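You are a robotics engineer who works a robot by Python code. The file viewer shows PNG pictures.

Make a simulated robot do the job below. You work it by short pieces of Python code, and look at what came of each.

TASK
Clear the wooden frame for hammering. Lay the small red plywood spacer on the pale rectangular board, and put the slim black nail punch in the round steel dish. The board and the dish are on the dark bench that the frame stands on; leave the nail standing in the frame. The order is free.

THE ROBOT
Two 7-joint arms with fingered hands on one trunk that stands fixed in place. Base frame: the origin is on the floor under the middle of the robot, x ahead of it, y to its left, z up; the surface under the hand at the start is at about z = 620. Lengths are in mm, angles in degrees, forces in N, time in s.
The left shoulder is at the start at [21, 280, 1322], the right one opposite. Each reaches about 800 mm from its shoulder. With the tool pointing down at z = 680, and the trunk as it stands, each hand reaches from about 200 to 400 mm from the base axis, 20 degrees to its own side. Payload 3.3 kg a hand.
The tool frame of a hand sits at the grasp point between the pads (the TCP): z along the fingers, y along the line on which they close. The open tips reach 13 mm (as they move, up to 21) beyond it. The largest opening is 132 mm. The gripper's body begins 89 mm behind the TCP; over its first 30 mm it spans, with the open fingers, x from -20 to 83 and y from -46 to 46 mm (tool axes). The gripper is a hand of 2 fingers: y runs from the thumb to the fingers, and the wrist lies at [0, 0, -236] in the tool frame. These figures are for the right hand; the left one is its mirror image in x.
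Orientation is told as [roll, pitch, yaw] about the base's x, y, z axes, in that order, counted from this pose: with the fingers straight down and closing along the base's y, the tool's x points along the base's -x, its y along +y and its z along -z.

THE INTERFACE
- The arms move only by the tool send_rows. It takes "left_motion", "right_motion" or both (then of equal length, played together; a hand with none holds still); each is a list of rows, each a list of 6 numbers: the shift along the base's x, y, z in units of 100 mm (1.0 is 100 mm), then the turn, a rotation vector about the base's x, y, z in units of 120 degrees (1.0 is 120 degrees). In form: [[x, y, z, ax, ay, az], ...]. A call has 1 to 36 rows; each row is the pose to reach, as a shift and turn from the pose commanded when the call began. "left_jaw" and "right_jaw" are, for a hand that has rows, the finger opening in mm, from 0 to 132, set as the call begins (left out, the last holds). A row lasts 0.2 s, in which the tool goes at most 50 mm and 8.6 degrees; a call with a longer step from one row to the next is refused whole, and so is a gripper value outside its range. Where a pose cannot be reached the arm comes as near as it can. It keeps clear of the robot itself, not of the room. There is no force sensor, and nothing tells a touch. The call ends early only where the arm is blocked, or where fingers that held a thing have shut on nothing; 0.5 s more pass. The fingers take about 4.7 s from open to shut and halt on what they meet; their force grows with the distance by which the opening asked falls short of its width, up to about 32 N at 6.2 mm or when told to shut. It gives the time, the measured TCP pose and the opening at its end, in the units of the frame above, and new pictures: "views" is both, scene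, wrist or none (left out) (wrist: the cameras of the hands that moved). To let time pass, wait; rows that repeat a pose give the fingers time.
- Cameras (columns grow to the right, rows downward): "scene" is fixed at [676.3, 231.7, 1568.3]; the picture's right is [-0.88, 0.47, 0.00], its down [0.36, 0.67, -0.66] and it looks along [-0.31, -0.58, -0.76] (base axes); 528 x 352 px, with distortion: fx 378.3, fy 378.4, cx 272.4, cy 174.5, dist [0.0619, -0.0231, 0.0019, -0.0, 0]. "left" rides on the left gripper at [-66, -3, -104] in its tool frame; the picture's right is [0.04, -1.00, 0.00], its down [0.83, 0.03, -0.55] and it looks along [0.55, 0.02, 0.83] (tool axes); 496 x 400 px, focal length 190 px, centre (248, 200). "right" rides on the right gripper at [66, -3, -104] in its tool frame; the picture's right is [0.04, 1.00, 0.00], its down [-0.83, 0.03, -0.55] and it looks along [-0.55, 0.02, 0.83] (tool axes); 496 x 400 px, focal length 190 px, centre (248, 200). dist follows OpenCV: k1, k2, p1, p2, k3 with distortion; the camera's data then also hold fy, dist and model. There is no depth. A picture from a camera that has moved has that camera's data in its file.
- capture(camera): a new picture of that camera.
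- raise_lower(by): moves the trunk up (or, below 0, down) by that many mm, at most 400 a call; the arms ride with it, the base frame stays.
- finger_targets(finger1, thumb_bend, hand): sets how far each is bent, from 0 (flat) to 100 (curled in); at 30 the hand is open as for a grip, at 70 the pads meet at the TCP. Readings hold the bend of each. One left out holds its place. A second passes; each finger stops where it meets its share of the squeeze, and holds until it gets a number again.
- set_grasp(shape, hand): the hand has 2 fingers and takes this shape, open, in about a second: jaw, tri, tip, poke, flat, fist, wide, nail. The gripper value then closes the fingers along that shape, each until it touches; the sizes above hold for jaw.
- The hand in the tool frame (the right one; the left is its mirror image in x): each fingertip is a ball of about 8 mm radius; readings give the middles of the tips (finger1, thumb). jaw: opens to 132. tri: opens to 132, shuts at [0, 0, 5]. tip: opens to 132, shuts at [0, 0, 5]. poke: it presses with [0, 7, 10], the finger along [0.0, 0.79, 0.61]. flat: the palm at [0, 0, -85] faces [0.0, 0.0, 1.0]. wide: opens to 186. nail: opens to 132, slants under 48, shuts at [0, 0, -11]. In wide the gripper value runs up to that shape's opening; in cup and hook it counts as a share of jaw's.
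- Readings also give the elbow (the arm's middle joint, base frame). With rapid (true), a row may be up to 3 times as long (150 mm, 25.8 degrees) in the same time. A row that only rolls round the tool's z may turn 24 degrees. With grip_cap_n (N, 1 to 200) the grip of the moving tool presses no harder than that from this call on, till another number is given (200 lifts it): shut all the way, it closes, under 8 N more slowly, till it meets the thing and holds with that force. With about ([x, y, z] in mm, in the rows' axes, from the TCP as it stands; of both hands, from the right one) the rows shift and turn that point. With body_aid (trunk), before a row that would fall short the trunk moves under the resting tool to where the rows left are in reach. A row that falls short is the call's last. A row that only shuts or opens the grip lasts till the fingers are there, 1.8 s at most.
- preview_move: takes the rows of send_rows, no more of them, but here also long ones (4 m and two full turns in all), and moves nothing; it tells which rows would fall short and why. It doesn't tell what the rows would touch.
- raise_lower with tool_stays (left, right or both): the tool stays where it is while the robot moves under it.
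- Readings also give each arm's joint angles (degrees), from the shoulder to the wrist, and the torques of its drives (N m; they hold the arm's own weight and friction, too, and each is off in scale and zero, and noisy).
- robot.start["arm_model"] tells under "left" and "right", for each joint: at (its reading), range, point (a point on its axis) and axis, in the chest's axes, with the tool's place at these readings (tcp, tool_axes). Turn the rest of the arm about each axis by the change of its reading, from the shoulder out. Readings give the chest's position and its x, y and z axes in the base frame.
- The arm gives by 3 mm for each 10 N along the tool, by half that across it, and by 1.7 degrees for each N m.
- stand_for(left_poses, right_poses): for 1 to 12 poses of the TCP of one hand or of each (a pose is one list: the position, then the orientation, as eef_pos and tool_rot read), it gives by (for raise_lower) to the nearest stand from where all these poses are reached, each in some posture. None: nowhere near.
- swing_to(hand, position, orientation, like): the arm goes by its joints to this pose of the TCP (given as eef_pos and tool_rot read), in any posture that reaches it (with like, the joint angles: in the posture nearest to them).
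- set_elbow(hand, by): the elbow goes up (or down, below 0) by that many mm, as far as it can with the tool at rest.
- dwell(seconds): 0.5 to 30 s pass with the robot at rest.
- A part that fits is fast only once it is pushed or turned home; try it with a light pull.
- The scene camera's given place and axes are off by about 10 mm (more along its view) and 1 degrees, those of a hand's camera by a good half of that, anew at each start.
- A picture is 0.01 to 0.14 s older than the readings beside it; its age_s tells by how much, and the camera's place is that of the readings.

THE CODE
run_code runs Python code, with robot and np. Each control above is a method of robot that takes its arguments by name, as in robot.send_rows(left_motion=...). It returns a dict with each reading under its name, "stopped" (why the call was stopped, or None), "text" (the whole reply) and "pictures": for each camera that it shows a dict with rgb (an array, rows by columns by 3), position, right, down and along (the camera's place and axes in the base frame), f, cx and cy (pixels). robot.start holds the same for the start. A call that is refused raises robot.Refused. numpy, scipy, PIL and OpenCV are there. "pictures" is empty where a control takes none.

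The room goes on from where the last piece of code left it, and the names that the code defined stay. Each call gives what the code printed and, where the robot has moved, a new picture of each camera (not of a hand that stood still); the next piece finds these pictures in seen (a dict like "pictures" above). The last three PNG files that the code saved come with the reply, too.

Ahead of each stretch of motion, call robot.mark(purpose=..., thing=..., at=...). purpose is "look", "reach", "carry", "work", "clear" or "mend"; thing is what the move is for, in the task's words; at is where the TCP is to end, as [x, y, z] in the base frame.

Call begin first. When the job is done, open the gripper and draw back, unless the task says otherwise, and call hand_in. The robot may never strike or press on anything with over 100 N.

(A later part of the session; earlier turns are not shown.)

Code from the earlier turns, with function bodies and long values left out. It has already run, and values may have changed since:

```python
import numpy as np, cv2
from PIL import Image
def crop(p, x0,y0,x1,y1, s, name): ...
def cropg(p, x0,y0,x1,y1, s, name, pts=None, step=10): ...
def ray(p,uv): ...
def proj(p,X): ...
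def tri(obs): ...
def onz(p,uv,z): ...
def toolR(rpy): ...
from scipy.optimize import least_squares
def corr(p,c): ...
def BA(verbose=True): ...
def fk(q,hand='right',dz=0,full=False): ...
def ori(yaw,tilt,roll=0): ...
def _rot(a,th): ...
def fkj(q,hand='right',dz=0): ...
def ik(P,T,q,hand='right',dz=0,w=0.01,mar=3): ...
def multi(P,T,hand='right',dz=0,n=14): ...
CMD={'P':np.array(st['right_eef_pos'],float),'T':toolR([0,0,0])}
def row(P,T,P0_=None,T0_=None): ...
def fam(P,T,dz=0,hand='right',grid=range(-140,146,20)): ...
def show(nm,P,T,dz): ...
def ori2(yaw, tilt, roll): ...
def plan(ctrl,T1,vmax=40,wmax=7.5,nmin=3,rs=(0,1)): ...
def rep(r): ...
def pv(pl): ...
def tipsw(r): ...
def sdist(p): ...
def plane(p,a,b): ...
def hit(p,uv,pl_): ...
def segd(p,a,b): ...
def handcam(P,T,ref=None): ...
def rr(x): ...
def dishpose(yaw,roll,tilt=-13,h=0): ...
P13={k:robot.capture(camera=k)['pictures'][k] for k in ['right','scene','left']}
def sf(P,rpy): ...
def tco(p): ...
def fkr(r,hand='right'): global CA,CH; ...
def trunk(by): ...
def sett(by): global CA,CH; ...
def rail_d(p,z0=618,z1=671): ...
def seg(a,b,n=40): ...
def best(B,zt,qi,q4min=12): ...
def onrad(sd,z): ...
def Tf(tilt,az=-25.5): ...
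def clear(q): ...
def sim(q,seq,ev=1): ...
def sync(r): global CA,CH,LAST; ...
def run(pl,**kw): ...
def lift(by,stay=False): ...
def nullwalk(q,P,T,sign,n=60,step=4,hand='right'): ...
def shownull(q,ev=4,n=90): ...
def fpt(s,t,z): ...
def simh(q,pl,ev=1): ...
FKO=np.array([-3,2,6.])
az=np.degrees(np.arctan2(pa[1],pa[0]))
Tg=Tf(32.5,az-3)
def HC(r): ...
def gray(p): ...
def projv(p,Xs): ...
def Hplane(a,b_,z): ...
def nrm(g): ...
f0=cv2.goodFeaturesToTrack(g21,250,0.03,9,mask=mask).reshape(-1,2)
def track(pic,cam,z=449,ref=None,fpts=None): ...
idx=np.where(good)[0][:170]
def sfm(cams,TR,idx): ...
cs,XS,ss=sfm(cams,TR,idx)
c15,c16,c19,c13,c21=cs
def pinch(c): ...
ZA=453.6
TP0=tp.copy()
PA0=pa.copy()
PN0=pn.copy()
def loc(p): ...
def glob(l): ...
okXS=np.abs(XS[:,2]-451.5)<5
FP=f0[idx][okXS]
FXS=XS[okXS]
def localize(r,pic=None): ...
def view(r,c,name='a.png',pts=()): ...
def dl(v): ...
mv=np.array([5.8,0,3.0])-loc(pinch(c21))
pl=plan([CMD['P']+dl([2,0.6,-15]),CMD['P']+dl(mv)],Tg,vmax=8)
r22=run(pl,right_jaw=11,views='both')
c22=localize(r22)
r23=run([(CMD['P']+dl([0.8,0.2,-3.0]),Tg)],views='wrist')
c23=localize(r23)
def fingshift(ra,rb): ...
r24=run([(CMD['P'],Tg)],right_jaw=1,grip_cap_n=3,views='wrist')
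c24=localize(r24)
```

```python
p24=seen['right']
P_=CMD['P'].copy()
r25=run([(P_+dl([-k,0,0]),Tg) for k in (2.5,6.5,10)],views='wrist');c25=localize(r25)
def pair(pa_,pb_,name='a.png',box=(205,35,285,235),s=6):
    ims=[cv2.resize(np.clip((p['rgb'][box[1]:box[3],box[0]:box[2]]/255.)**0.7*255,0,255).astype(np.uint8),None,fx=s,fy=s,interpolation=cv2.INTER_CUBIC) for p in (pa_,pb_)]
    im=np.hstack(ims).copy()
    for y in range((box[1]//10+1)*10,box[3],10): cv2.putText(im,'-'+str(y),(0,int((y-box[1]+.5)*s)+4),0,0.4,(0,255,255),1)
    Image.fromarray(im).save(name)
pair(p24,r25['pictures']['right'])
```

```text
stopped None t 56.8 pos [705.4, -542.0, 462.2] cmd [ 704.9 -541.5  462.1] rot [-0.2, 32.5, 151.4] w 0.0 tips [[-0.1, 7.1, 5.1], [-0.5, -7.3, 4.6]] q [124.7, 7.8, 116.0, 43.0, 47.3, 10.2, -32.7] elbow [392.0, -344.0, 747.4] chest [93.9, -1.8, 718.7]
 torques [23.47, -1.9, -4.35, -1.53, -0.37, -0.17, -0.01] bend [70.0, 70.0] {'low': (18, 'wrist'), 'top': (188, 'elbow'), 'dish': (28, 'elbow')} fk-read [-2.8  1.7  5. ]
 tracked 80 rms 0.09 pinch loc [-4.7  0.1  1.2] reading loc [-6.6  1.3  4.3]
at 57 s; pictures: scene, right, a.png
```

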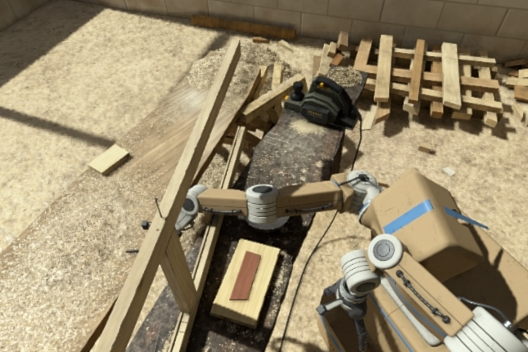

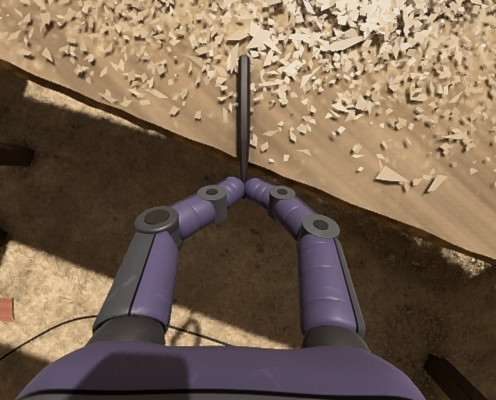

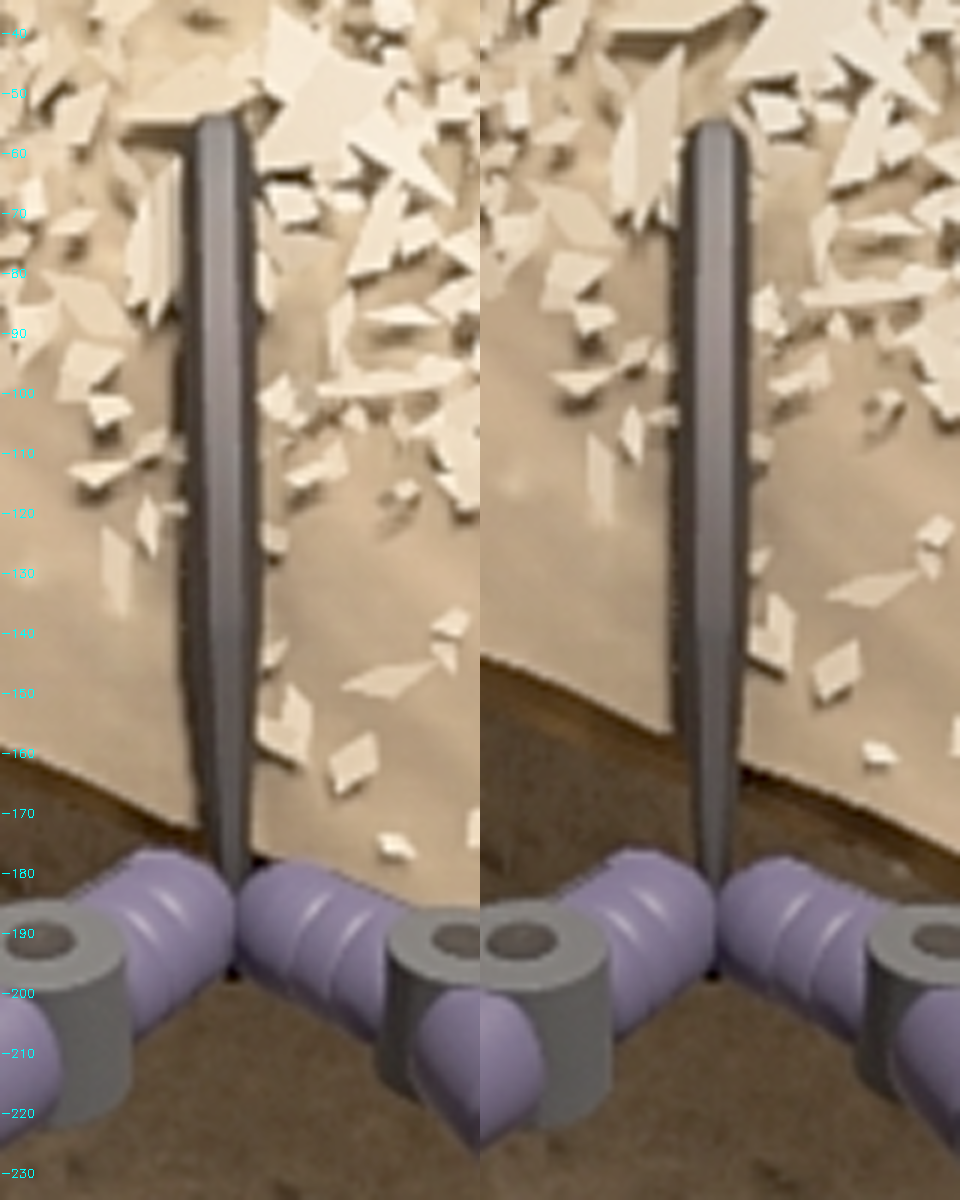

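```python
P_=CMD['P'].copy()
r26=run([(P_+dl([-k,0,0]),Tg) for k in (2.5,7,11,13.7)],views='wrist');c26=localize(r26)
pair(r25['pictures']['right'],r26['pictures']['right'])
print(loc(onz(c26,(243.8,198),ZA)),loc(onz(c26,(243.8,54),ZA+2)))
```

```text
stopped None t 58.4 pos [693.5, -536.8, 461.3] cmd [ 692.6 -535.5  462.1] rot [-0.1, 32.5, 151.3] w 0.0 tips [[-0.1, 7.1, 5.1], [-0.5, -7.3, 4.6]] q [125.8, 3.5, 113.6, 52.1, 48.1, 5.4, -34.8] elbow [393.3, -324.0, 755.7] chest [93.8, -1.7, 718.8]
 torques [22.14, -1.23, -4.7, -1.82, -0.48, -0.16, 0.05] bend [70.0, 70.0] {'low': (9, 'wrist'), 'top': (187, 'elbow'), 'dish': (36, 'elbow')} fk-read [-3.   2.2  6.5]
 tracked 58 rms 0.12 pinch loc [-18.6  -0.3   1.2] reading loc [-19.6   0.8   3.4]
[-25.3  -1.    0. ] [75.6 -1.7  2. ]
at 58 s; pictures: scene, right, a.png
```

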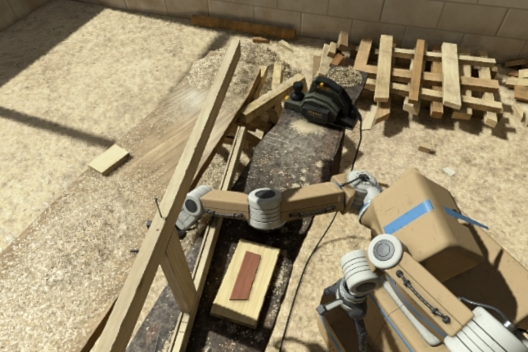

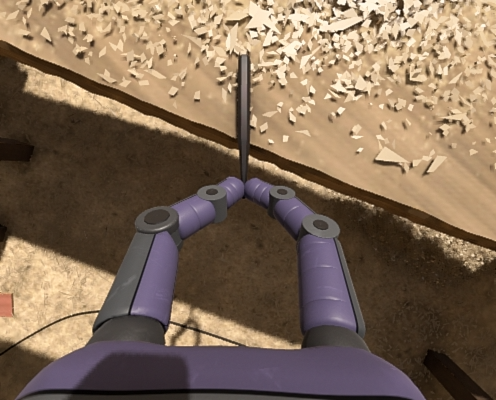

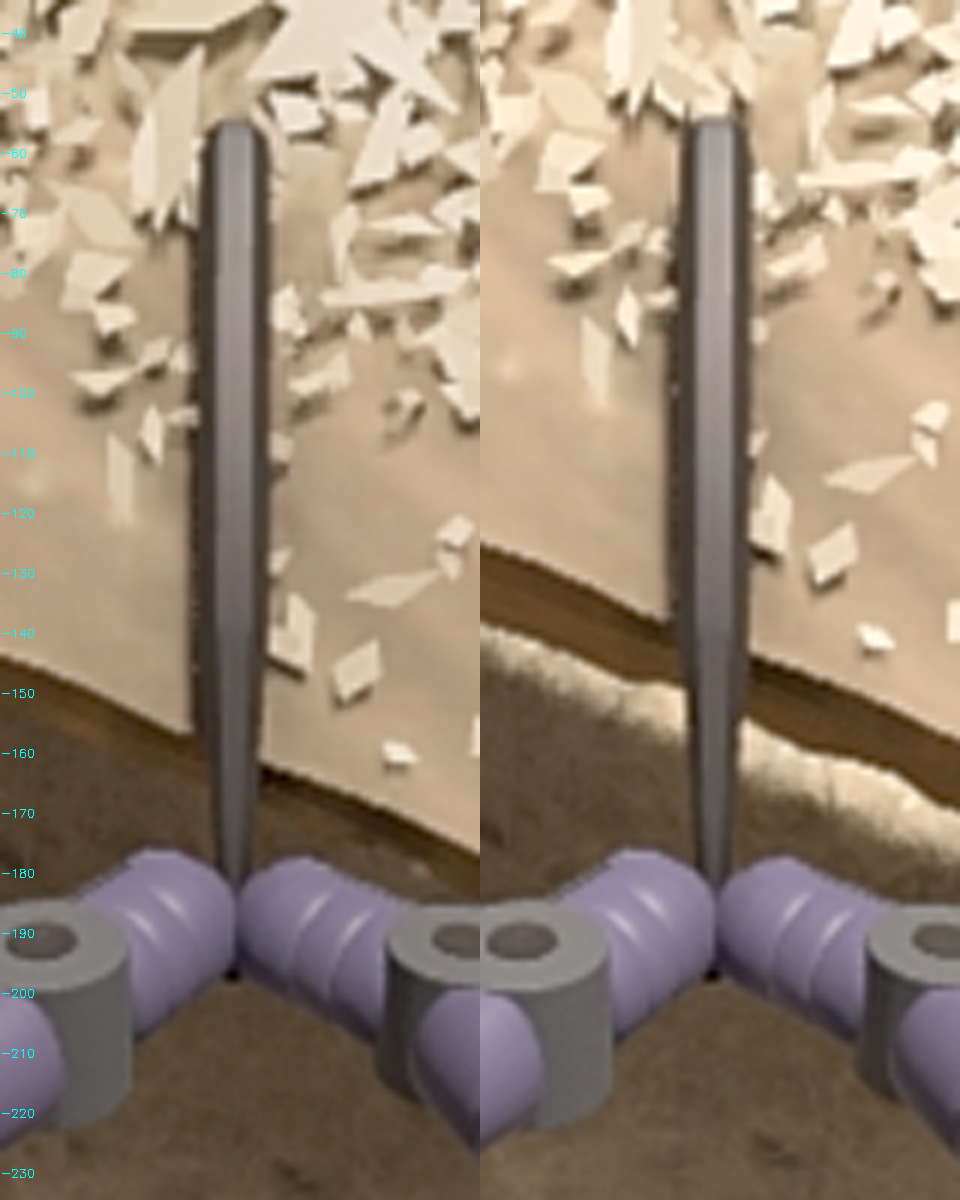

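```python
r27=run([(CMD['P'],Tg)],right_jaw=15,views='wrist');c27=localize(r27)
pair(r26['pictures']['right'],robot.capture(camera='right')['pictures']['right'])
```

```text
stopped None t 59.4 pos [693.2, -536.5, 462.6] cmd [ 692.6 -535.5  462.1] rot [-0.1, 32.5, 151.3] w 14.7 tips [[-0.1, 16.2, 4.3], [0.2, -15.7, 4.6]] q [125.7, 3.7, 113.7, 51.7, 48.1, 5.6, -34.7] elbow [395.6, -324.0, 751.5] chest [93.9, -1.8, 718.7]
 torques [22.67, -1.19, -4.78, -1.79, -0.49, -0.21, 0.05] bend [65.0, 66.0] {'low': (9, 'wrist'), 'top': (187, 'elbow'), 'dish': (35, 'elbow')} fk-read [-2.3  1.7  4.3]
 tracked 57 rms 0.11 pinch loc [-17.8  -0.5   0.7] reading loc [-19.9   0.6   5.3]
at 59 s; pictures: scene, right, a.png
```

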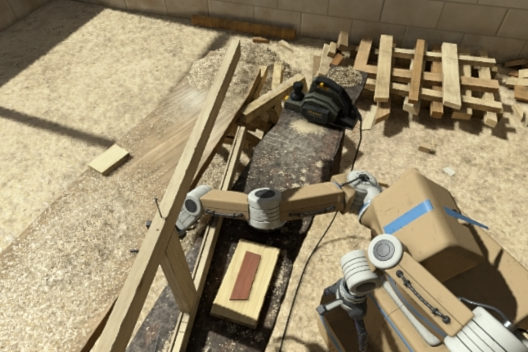

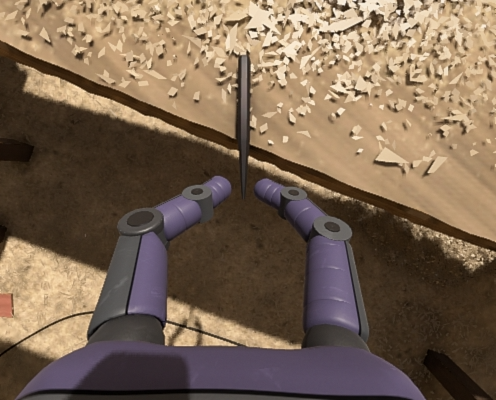

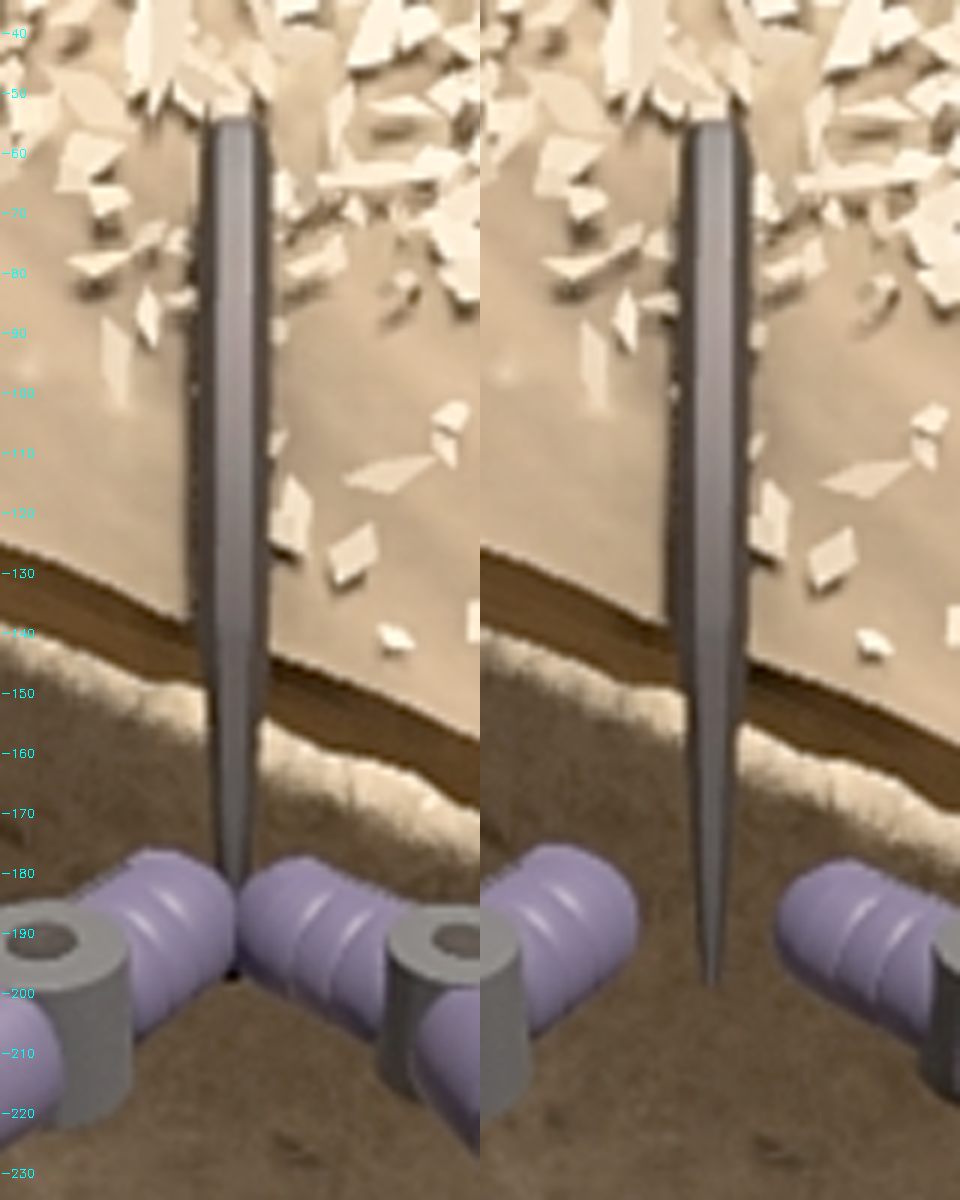

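```python
mv=np.array([4.3,-0.55,-0.6])-np.array([-18.1,-0.4,0.9])
P_=CMD['P'].copy()
r28=run([(P_+dl(mv*k),Tg) for k in (0.18,0.5,0.82,1)],right_jaw=12,views='wrist');c28=localize(r28)
view(r28,c28,pts=[glob([-25.3,-1,0]),glob([4.5,-1.2,0])])
```

```text
stopped None t 60.8 pos [712.8, -546.2, 459.9] cmd [ 712.6 -545.5  460.6] rot [-0.1, 32.5, 151.3] w 10.9 tips [[0.8, 14.0, 4.2], [-0.6, -14.0, 5.8]] q [123.1, 11.6, 118.1, 34.4, 46.8, 14.5, -30.5] elbow [383.5, -360.6, 737.7] chest [93.7, -1.7, 718.8]
 torques [23.4, -1.65, -3.58, -1.64, -0.53, -0.28, -0.01] bend [67.0, 67.0] {'low': (18, 'fore'), 'top': (192, 'elbow'), 'dish': (19, 'elbow')} fk-read [-1.5  2.3  5.9]
 tracked 82 rms 0.09 pinch loc [ 4.4  0.2 -0.8] reading loc [2.3 0.7 2.1]
at 61 s; pictures: scene, right, a.png
```

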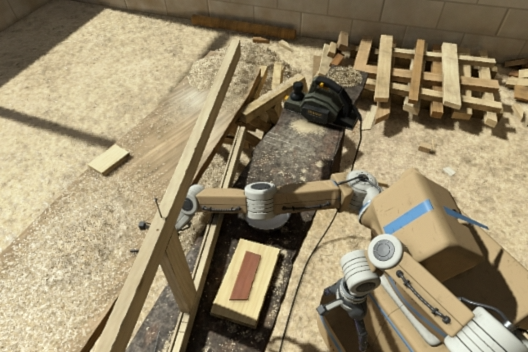

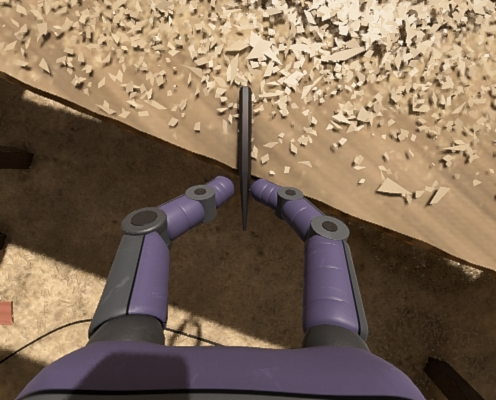

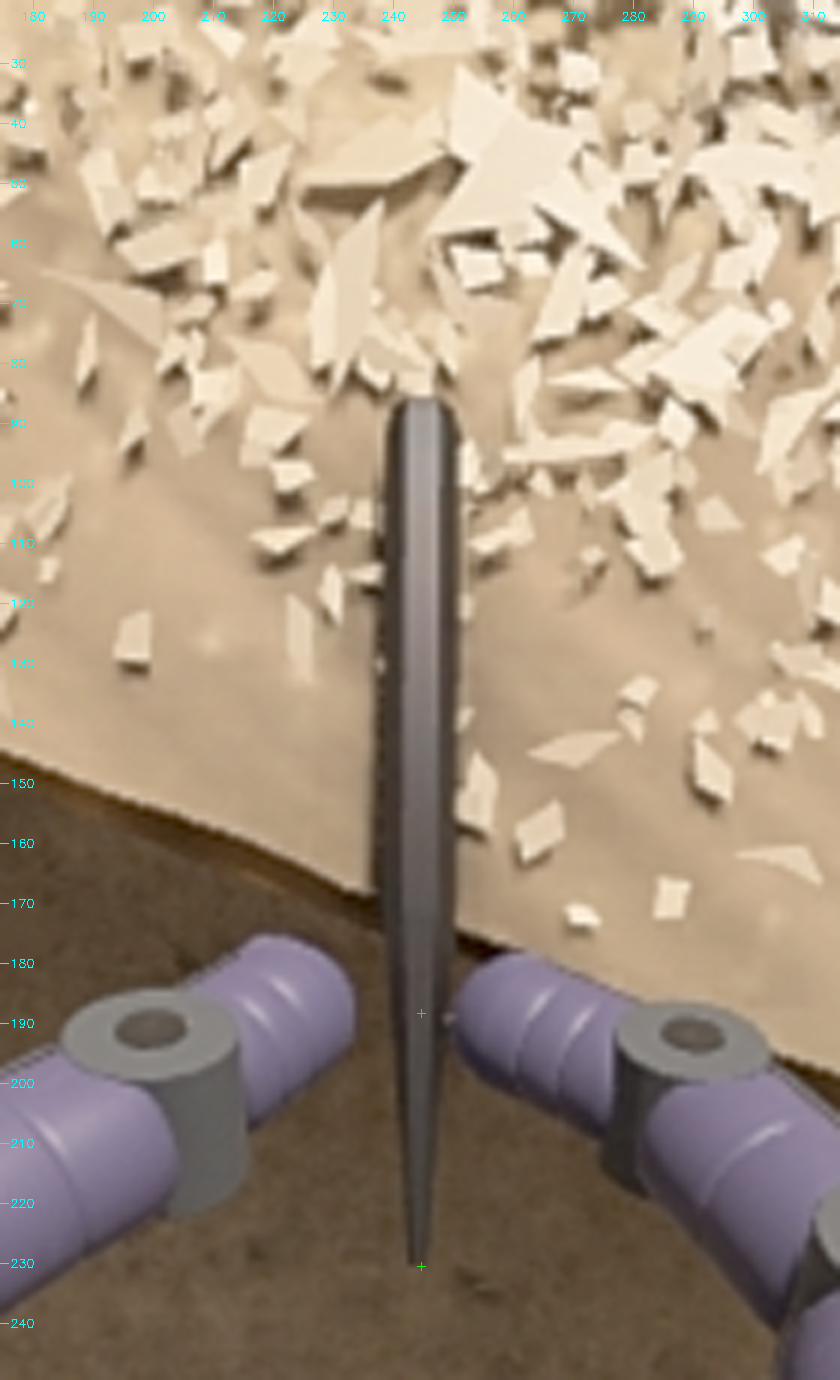

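```python
r29=run([(CMD['P'],Tg)],right_jaw=0,grip_cap_n=5,views='wrist');c29=localize(r29)
p29=robot.capture(camera='right')['pictures']['right']
pair(r28['pictures']['right'],p29,box=(205,70,285,245),s=7)
```

```text
stopped None t 61.6 pos [714.8, -547.9, 460.0] cmd [ 712.6 -545.5  460.6] rot [-0.1, 32.5, 151.3] w 3.3 tips [[-0.1, 10.5, 4.6], [-0.1, -10.2, 5.1]] q [123.0, 11.9, 118.3, 34.0, 46.8, 14.8, -30.5] elbow [385.7, -365.0, 737.3] chest [93.7, -1.8, 718.7]
 torques [21.72, -1.0, -2.83, -2.05, -0.45, -0.19, 0.01] bend [69.0, 70.0] {'low': (17, 'fore'), 'top': (192, 'elbow'), 'dish': (18, 'elbow')} fk-read [-4.   3.   4.9]
 tracked 89 rms 0.09 pinch loc [ 4.8 -0.4 -1. ] reading loc [ 4.6 -0.1  2.3]
at 62 s; pictures: scene, right, a.png
```

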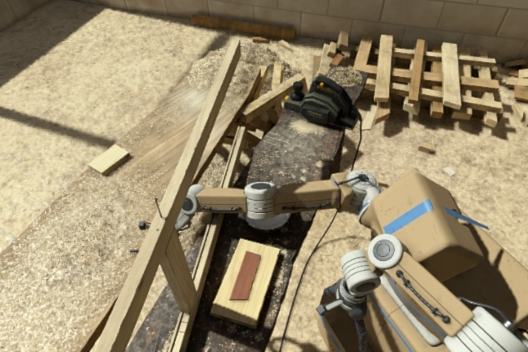

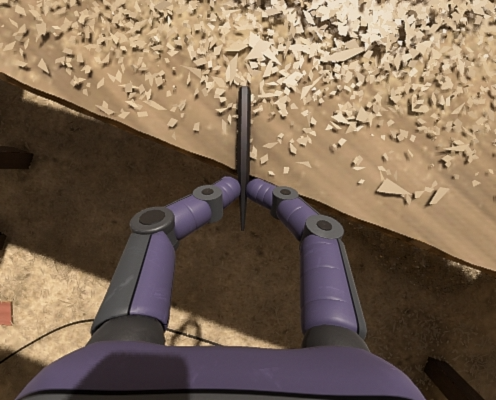

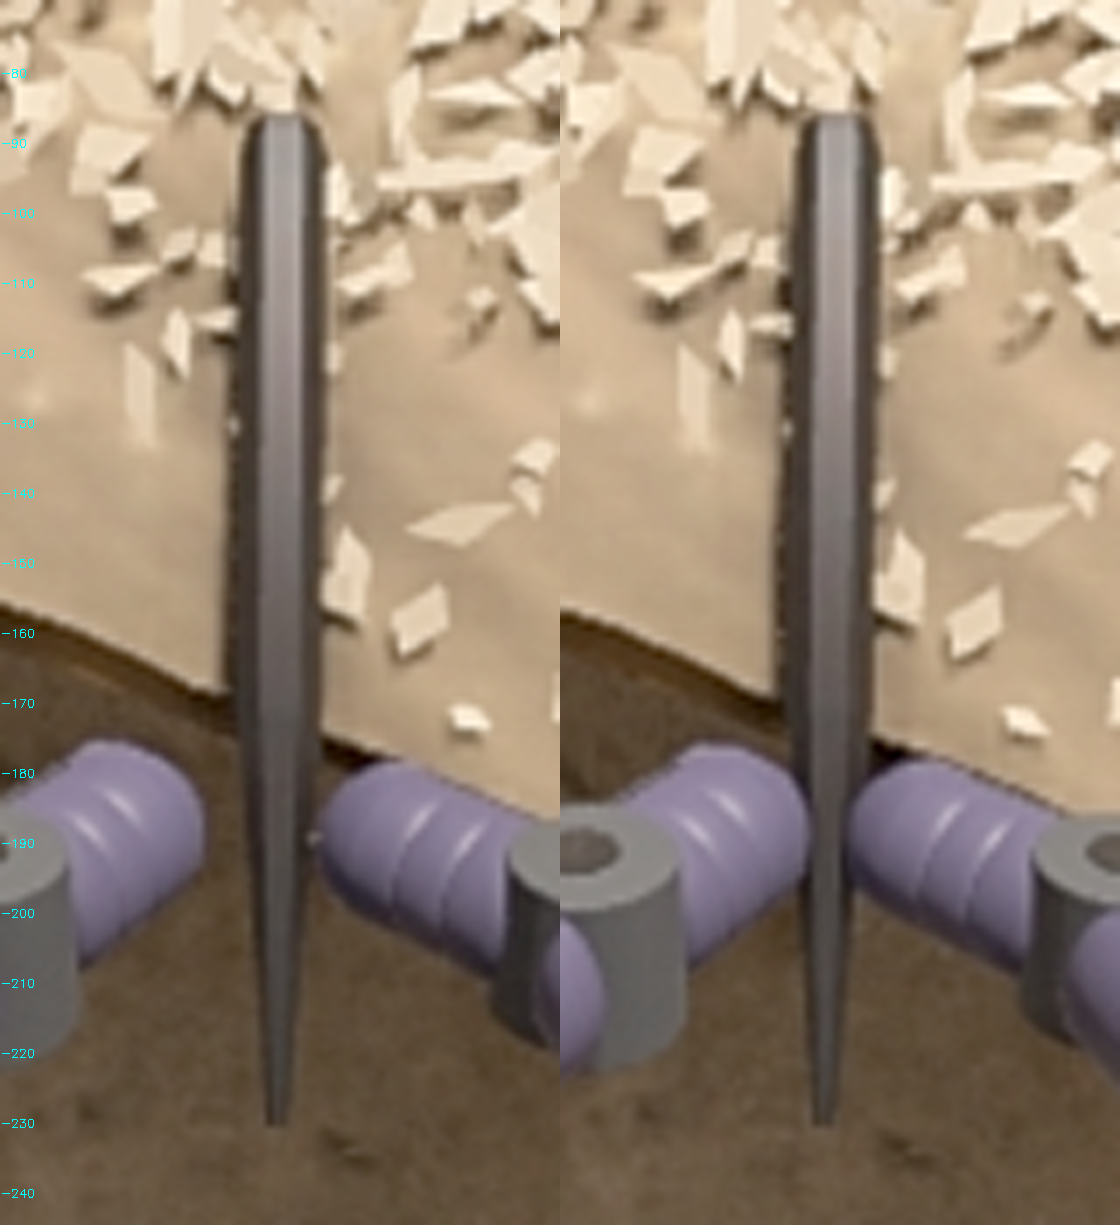

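```python
P_=CMD['P'].copy()
r30=run([(P_+dl([0,0,k]),Tg) for k in (1.5,4.5,8,10)],views='wrist');c30=localize(r30)
p30=robot.capture(camera='right')['pictures']['right']
pair(p29,p30,box=(205,70,285,245),s=7)
```

```text
stopped None t 63.3 pos [714.4, -546.8, 470.5] cmd [ 712.6 -545.5  470.6] rot [-0.1, 32.5, 151.4] w 3.3 tips [[-0.1, 10.5, 4.6], [-0.6, -8.9, 4.8]] q [124.4, 11.7, 117.6, 34.5, 47.9, 15.1, -30.6] elbow [385.3, -363.0, 741.5] chest [93.9, -1.9, 718.7]
 torques [23.86, -2.02, -3.4, -1.95, -0.49, -0.18, 0.02] bend [69.0, 70.0] {'low': (27, 'fore'), 'top': (186, 'elbow'), 'dish': (25, 'elbow')} fk-read [-3.3  1.8  6.1]
 tracked 115 rms 0.07 pinch loc [ 4.6 -0.7  9.9] reading loc [ 3.4  0.1 12.7]
at 63 s; pictures: scene, right, a.png
```

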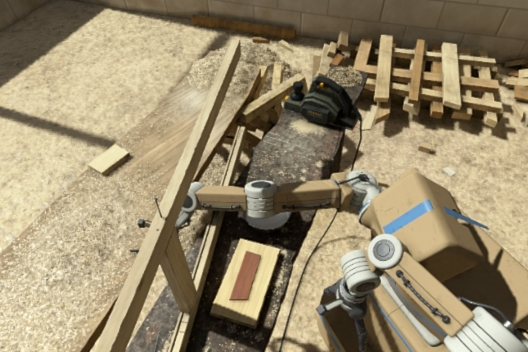

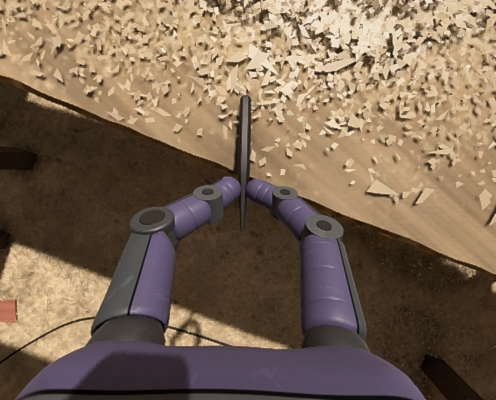

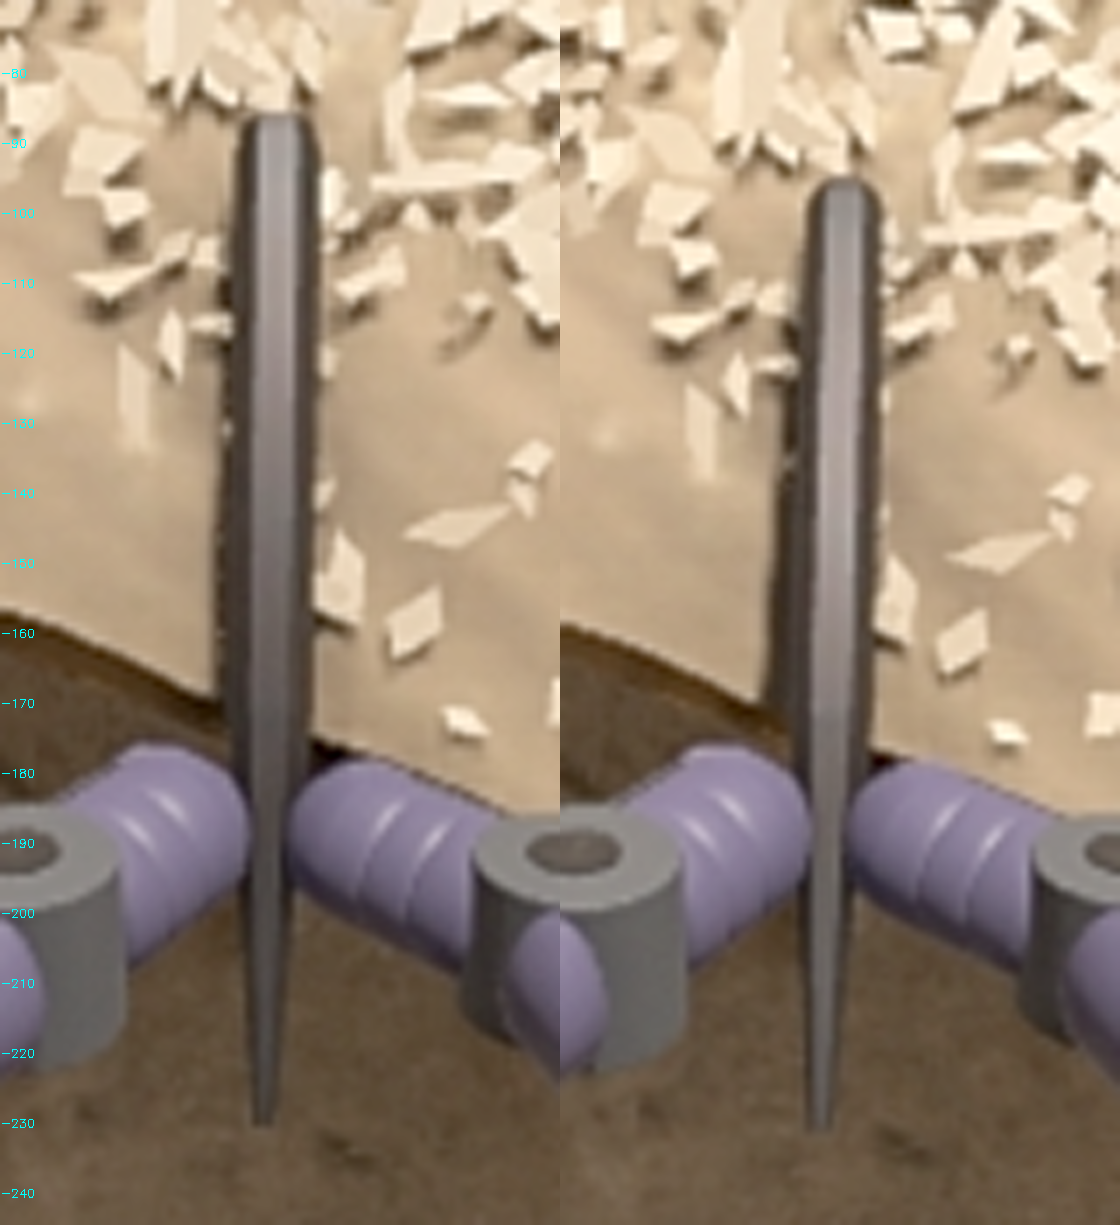

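```python
P_=CMD['P'].copy()
path=[(0.5,4),(2,11),(5,20),(9,29),(14,37),(19,44),(24,50),(28,54.5),(31,58),(33,61),(34,64),(34,67),(34,70)]
pl=[(P_+dl([x,0,z]),Tf(32.5+4*(i+1)/len(path),az-3)) for i,(x,z) in enumerate(path)]
txt=robot.preview_move(right_motion=[row(p,t) for p,t in pl])['text'];print(txt)
q=simh(np.array(LAST['right_joint angles']),[(p+FKO+[2,0,0],t) for p,t in pl],2)
assert txt.startswith('every') and q[3]>26
r31=run(pl,views='both');c31=localize(r31)
p31=robot.capture(camera='right')['pictures']['right']
pair(r31['pictures']['right'],p31,box=(205,130,285,245),s=8)
cropg(r31['pictures']['scene'],105,185,215,275,9,'b.png')
```

```text
every row is in reach
right fingertips at the last pose, as now bent (base frame): [[742.0, -572.0, 536.0], [751.0, -555.0, 536.0]]
[ 712. -544.  481.] [125  12 118  34  48  16 -30] 0.0 {'low': (30, 'fore'), 'top': (184, 'wrist'), 'dish': (27, 'elbow')}
[ 716. -546.  497.] [126  13 119  32  48  18 -30] 0.0 {'low': (41, 'wrist'), 'top': (172, 'wrist'), 'dish': (33, 'elbow')}
[ 724. -550.  514.] [127  17 125  24  46  26 -32] 0.0 {'low': (48, 'fore'), 'top': (165, 'wrist'), 'dish': (32, 'elbow')}
[ 733. -554.  527.] [127  21 138  18  39  37 -41] 0.0 {'low': (44, 'fore'), 'top': (167, 'wrist'), 'dish': (25, 'elbow')}
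[ 739. -557.  535.] [127  21 142  18  35  39 -45] 2.2 {'low': (45, 'fore'), 'top': (165, 'wrist'), 'dish': (26, 'elbow')}
[ 742. -558.  541.] [127  21 142  18  34  39 -46] 2.8 {'low': (48, 'fore'), 'top': (162, 'wrist'), 'dish': (28, 'elbow')}
[ 742. -558.  547.] [128  21 142  18  34  39 -46] 1.2 {'low': (51, 'fore'), 'top': (157, 'wrist'), 'dish': (30, 'elbow')}
Traceback (most recent call last):
  File "code63", line 7, in <module>
    assert txt.startswith('every') and q[3]>26
           ^^^^^^^^^^^^^^^^^^^^^^^^^^^^^^^^^^^
AssertionError
at 63 s; pictures: scene
```

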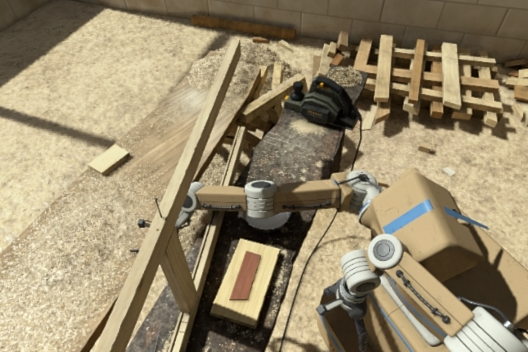

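```python
pl=[(P_+dl([x,0,z]),Tf(32.5+11*x/34,az-3)) for i,(x,z) in enumerate(path)]
txt=robot.preview_move(right_motion=[row(p,t) for p,t in pl])['text'];print(txt)
q=simh(np.array(LAST['right_joint angles']),[(p+FKO+[2,0,0],t) for p,t in pl],1)
assert txt.startswith('every') and q[3]>26
r31=run(pl,views='both');c31=localize(r31)
p31=robot.capture(camera='right')['pictures']['right']
pair(r31['pictures']['right'],p31,box=(205,130,285,245),s=8)
cropg(r31['pictures']['scene'],105,185,215,275,9,'b.png')
```

```text
every row is in reach
right fingertips at the last pose, as now bent (base frame): [[742.0, -572.0, 537.0], [752.0, -555.0, 537.0]]
[ 712. -544.  481.] [125  12 118  33  48  17 -30] 0.0 {'low': (31, 'fore'), 'top': (184, 'wrist'), 'dish': (27, 'elbow')}
[ 713. -544.  488.] [125  12 118  34  48  16 -30] 0.0 {'low': (35, 'wrist'), 'top': (179, 'wrist'), 'dish': (31, 'elbow')}
[ 716. -546.  497.] [126  11 117  35  48  16 -30] 0.0 {'low': (39, 'wrist'), 'top': (172, 'wrist'), 'dish': (35, 'elbow')}
[ 720. -547.  506.] [127  11 116  36  48  15 -30] 0.0 {'low': (42, 'wrist'), 'top': (166, 'wrist'), 'dish': (39, 'elbow')}
[ 724. -550.  514.] [127  10 115  37  47  13 -31] 0.0 {'low': (43, 'wrist'), 'top': (163, 'wrist'), 'dish': (41, 'elbow')}
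[ 729. -552.  521.] [128   9 114  38  46  12 -31] 0.0 {'low': (44, 'wrist'), 'top': (160, 'wrist'), 'dish': (43, 'elbow')}
[ 733. -554.  527.] [128   9 114  39  45  10 -31] 0.0 {'low': (45, 'wrist'), 'top': (159, 'wrist'), 'dish': (45, 'elbow')}
[ 737. -556.  531.] [128   8 114  39  44   9 -31] 0.0 {'low': (45, 'wrist'), 'top': (158, 'wrist'), 'dish': (45, 'upper')}
[ 739. -557.  535.] [128   8 113  40  43   9 -31] 0.0 {'low': (45, 'wrist'), 'top': (157, 'wrist'), 'dish': (45, 'upper')}
[ 741. -558.  538.] [128   8 113  40  43   8 -31] 0.0 {'low': (46, 'wrist'), 'top': (157, 'wrist'), 'dish': (46, 'upper')}
[ 742. -558.  541.] [128   8 113  40  42   8 -31] 0.0 {'low': (47, 'wrist'), 'top': (155, 'wrist'), 'dish': (47, 'upper')}
[ 742. -558.  544.] [129   8 113  40  43   8 -31] 0.0 {'low': (49, 'wrist'), 'top': (152, 'wrist'), 'dish': (48, 'upper')}
[ 742. -558.  547.] [129   8 113  40  43   9 -31] 0.0 {'low': (51, 'wrist'), 'top': (149, 'wrist'), 'dish': (49, 'upper')}
stopped stopped in row 6 (right hand): the held thing left the tool; the commanded pose is now the measured one t 64.7 pos [727.0, -554.1, 507.1] cmd [ 727.  -554.1  507.1] rot [0.2, 36.9, 151.4] w 0.0 tips [[0.7, 7.0, 6.0], [0.4, -6.3, 4.9]] q [127.2, 10.1, 114.7, 36.5, 47.0, 12.9, -30.5] elbow [387.0, -358.8, 758.8] chest [93.9, -1.8, 718.7]
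 torques [22.76, -1.88, -3.43, -2.0, -0.6, -0.27, 0.06] bend [70.0, 70.0] {'low': (43, 'wrist'), 'top': (163, 'wrist'), 'dish': (41, 'elbow')} fk-read [-3.1  2.3  6.3]
 tracked 154 rms 0.06 pinch loc [19.3 -1.2 47.1] reading loc [19.5 -0.6 49.5]
at 65 s; pictures: scene, right, a.png, b.png
```

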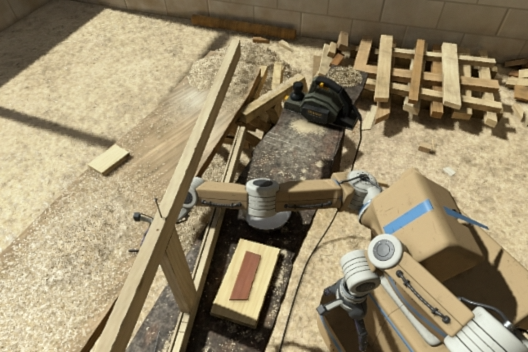

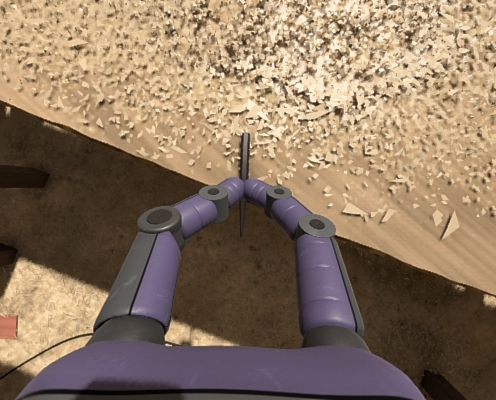

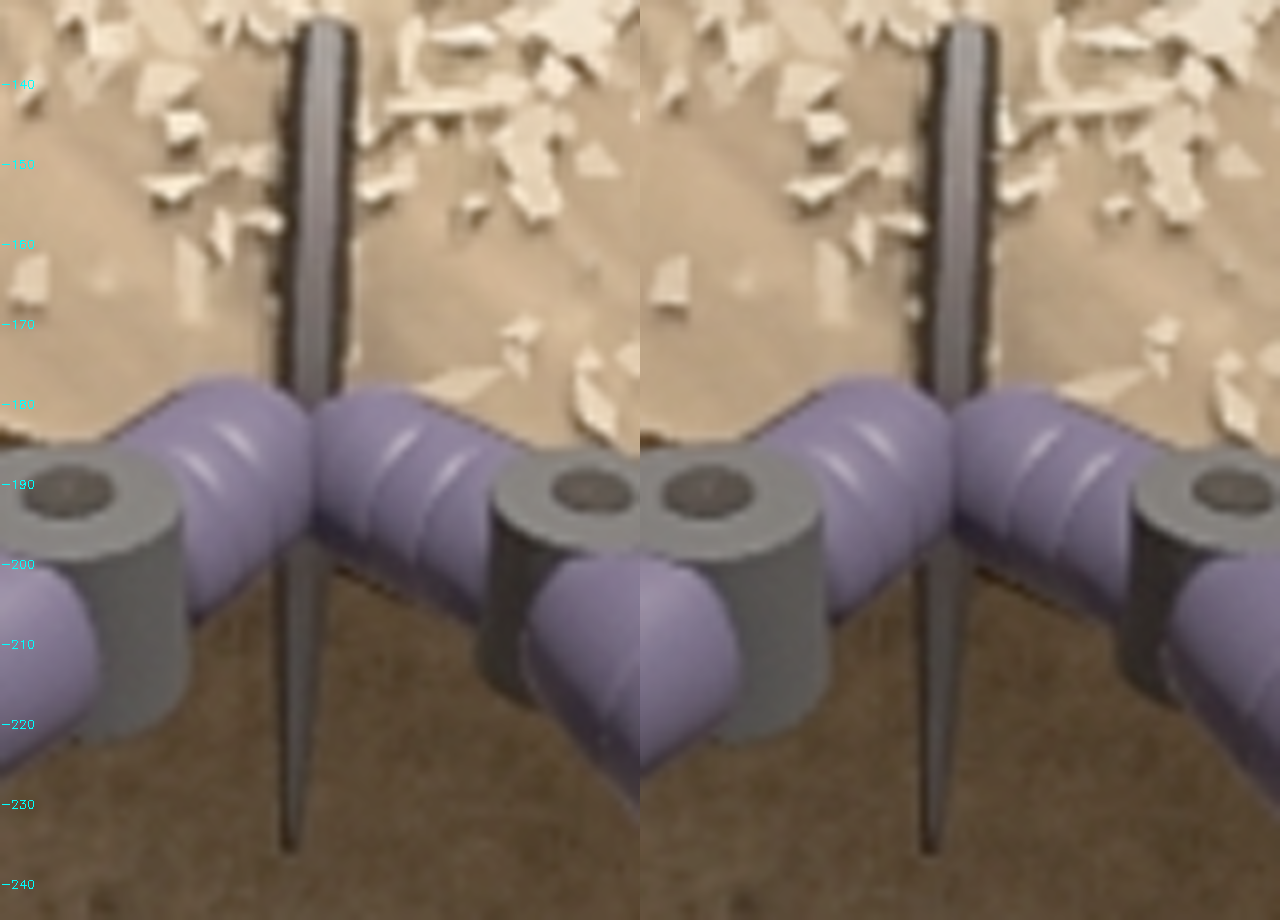

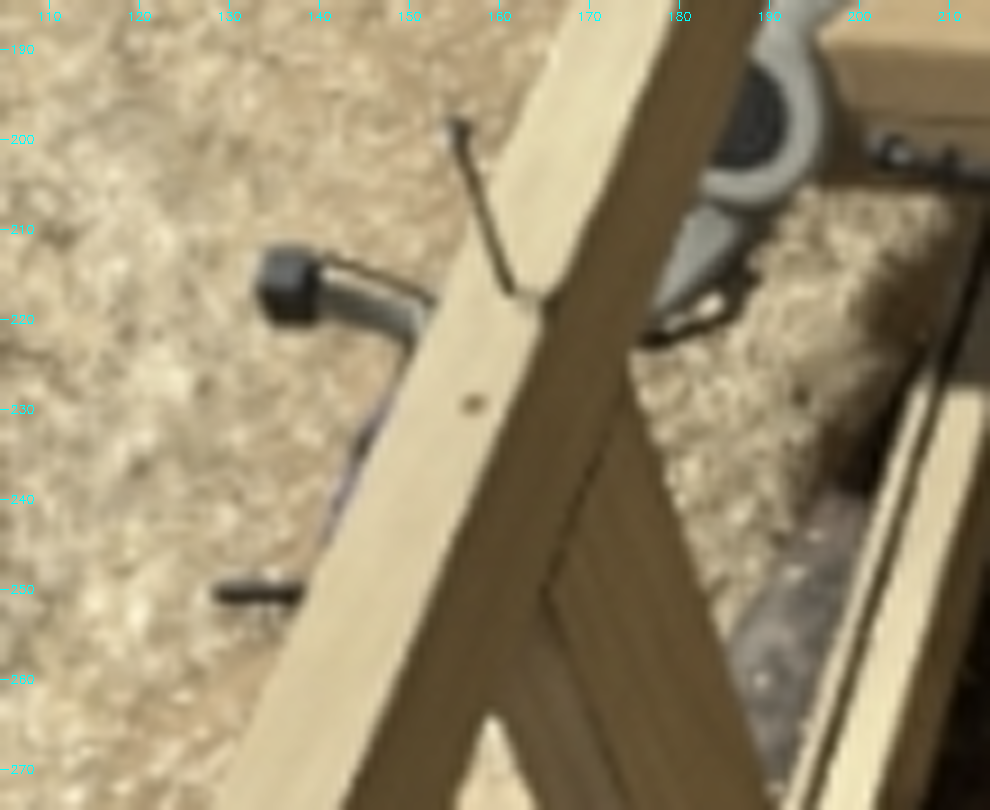

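```python
print('tip',loc(onz(c31,(240.7,236),ZA)),'butt',loc(onz(c31,(245.6,131.8),ZA+2)))
def fsh(pa_,pb_,boxes):
    a=gray(pa_).astype(np.float32);b_=gray(pb_).astype(np.float32);o=[]
    for (x0,y0,x1,y1) in boxes:
        m=cv2.matchTemplate(b_[y0-8:y1+8,x0-12:x1+12],a[y0:y1,x0:x1],cv2.TM_CCOEFF_NORMED);k=np.unravel_index(m.argmax(),m.shape)
        W=np.eye(2,3,dtype=np.float32);W[:,2]=[x0-12+k[1],y0-8+k[0]]
        _,W=cv2.findTransformECC(a[y0:y1,x0:x1],b_,W,cv2.MOTION_TRANSLATION,(3,50,1e-5),None,1);o+=[round(float(v),2) for v in W[:,2]-[x0,y0]]
    return o
BX=[(134,210,168,230),(199,185,219,197),(222,179,236,192),(253,180,268,196),(277,186,297,197),(308,217,340,234)]
for n,p in [('r24',r24['pictures']['right']),('p24',p24),('r25',r25['pictures']['right']),('r26',r26['pictures']['right']),('r28',r28['pictures']['right']),('r29',r29['pictures']['right']),('r30',r30['pictures']['right']),('p30',p30),('r31',r31['pictures']['right']),('p31',p31),('P13',P13['right'])]:
    try: print(n,fsh(p29,p,BX))
    except Exception as e: print(n,'fail')
ims=[cv2.resize(np.clip((p['rgb'][155:225,213:275]/255.)**0.7*255,0,255).astype(np.uint8),None,fx=8,fy=8,interpolation=cv2.INTER_CUBIC) for p in (r26['pictures']['right'],r29['pictures']['right'],p29,p30,p31,P13['right'])]
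Image.fromarray(np.vstack([np.hstack(ims[:3]),np.hstack(ims[3:])])).save('a.png')
```

```text
tip [-19.8   1.2   0. ] butt [80.3 -4.2  2. ]
r24 [4.55, -0.38, 4.11, 0.14, 3.92, 0.25, -3.35, 0.08, -3.27, -0.24, -3.68, -0.6]
p24 [4.56, -0.37, 4.15, 0.15, 3.96, 0.27, -3.36, 0.1, -3.28, -0.27, -3.69, -0.58]
r25 [4.79, -0.4, 4.35, 0.17, 4.24, 0.31, -3.13, -0.24, 2.37, -9.07, -3.65, -0.57]
r26 [4.8, -0.4, 4.39, 0.2, 4.27, 0.31, -3.27, -0.13, 4.03, -7.57, -3.71, -0.6]
r28 [-8.14, 0.93, -7.37, -0.09, -7.01, -0.42, 4.32, 0.81, 4.93, 0.55, 5.35, 0.98]
r29 [0.0, -0.0, 0.02, -0.02, -0.02, -0.03, 0.0, 0.02, 0.02, 0.01, 0.01, 0.01]
r30 [0.05, 0.0, 0.27, 0.12, 0.33, 0.1, -0.6, 0.78, -0.31, 0.06, -0.25, -0.05]
p30 [0.03, 0.02, 0.25, 0.13, 0.28, 0.1, -0.53, 0.8, -0.31, 0.05, -0.25, -0.05]
r31 [7.48, -0.59, 5.86, -0.02, 5.17, -0.43, -6.05, -0.04, -6.39, -0.49, -9.39, -1.99]
p31 [7.41, -0.59, 5.81, -0.0, 5.23, -0.38, -6.1, -0.14, -6.18, -0.45, -9.02, -1.98]
P13 fail
at 65 s; pictures: a.png
```

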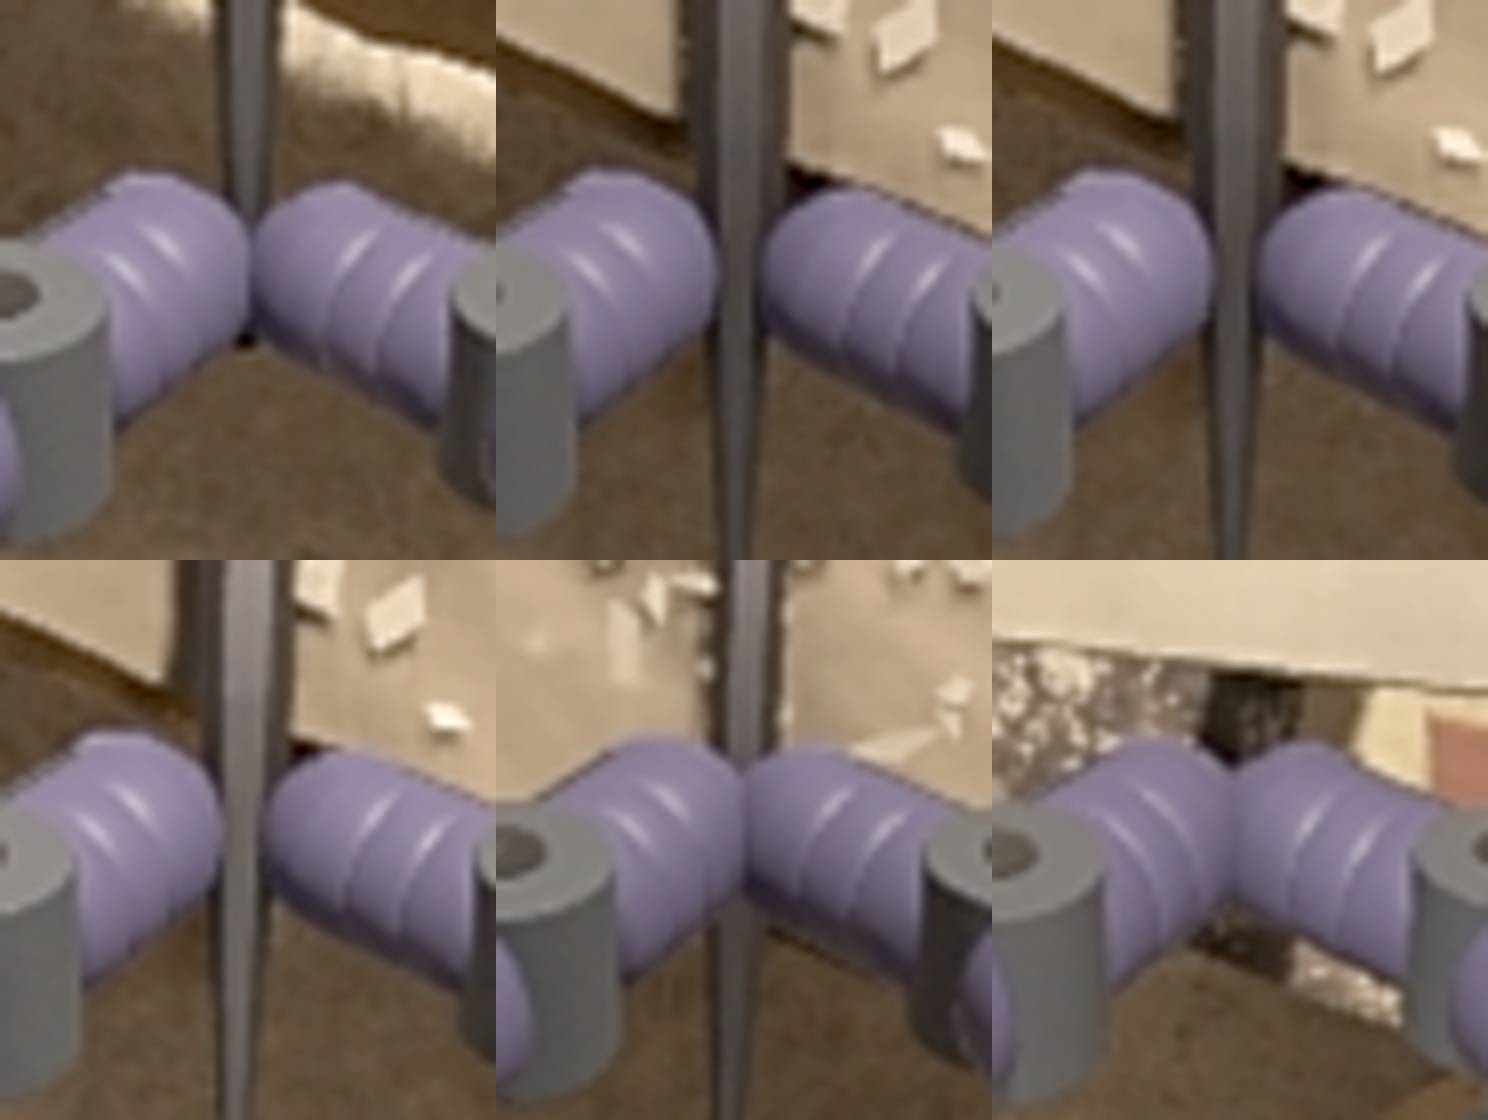

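```python
Tg2=Tf(32.5,-29.0)
mv=np.array([0.5,0.5,0.8])-loc(pinch(c31))
e=CMD['P']+dl(mv)+5*CMD['T'][:,2]-5*Tg2[:,2]
pl=plan([e+[0,0,22],e],Tg2,vmax=11)
q=simh(np.array(LAST['right_joint angles']),[(p+FKO,t) for p,t in pl],2)
robot.mark(purpose='mend',thing='black nail punch',at=e.tolist())
r32=run(pl,right_jaw=14,views='wrist');c32=localize(r32)
view(r32,c32,pts=[glob([-19.8,1.2,0]),glob([80.3,-4.2,2])])
```

```text
[ 721. -550.  508.] [127  10 115  37  47  13 -30] 0.0 {'low': (40, 'wrist'), 'top': (166, 'wrist'), 'dish': (39, 'elbow')}
[ 712. -545.  490.] [126   8 114  40  48  11 -31] 0.0 {'low': (30, 'wrist'), 'top': (177, 'wrist'), 'dish': (35, 'elbow')}
[ 708. -543.  472.] [124   9 116  38  48  13 -30] 0.0 {'low': (24, 'wrist'), 'top': (188, 'elbow'), 'dish': (26, 'elbow')}
[ 708. -542.  467.] [124  10 117  36  48  14 -30] 0.0 {'low': (20, 'fore'), 'top': (190, 'elbow'), 'dish': (22, 'elbow')}
stopped None t 66.6 pos [710.9, -545.7, 462.0] cmd [ 711.2 -544.5  461. ] rot [0.0, 32.5, 151.0] w 13.6 tips [[0.3, 14.7, 5.1], [0.1, -14.9, 5.7]] q [123.4, 9.9, 115.6, 37.0, 48.0, 12.6, -29.3] elbow [389.0, -356.7, 741.4] chest [93.9, -1.8, 718.7]
 torques [22.77, -1.26, -3.37, -1.92, -0.53, -0.13, 0.04] bend [65.0, 66.0] {'low': (21, 'fore'), 'top': (191, 'elbow'), 'dish': (22, 'elbow')} fk-read [-3.   3.6  5. ]
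 tracked 84 rms 0.09 pinch loc [0.8 0.6 1. ] reading loc [0.7 0.4 4. ]
at 67 s; pictures: scene, right, a.png
```

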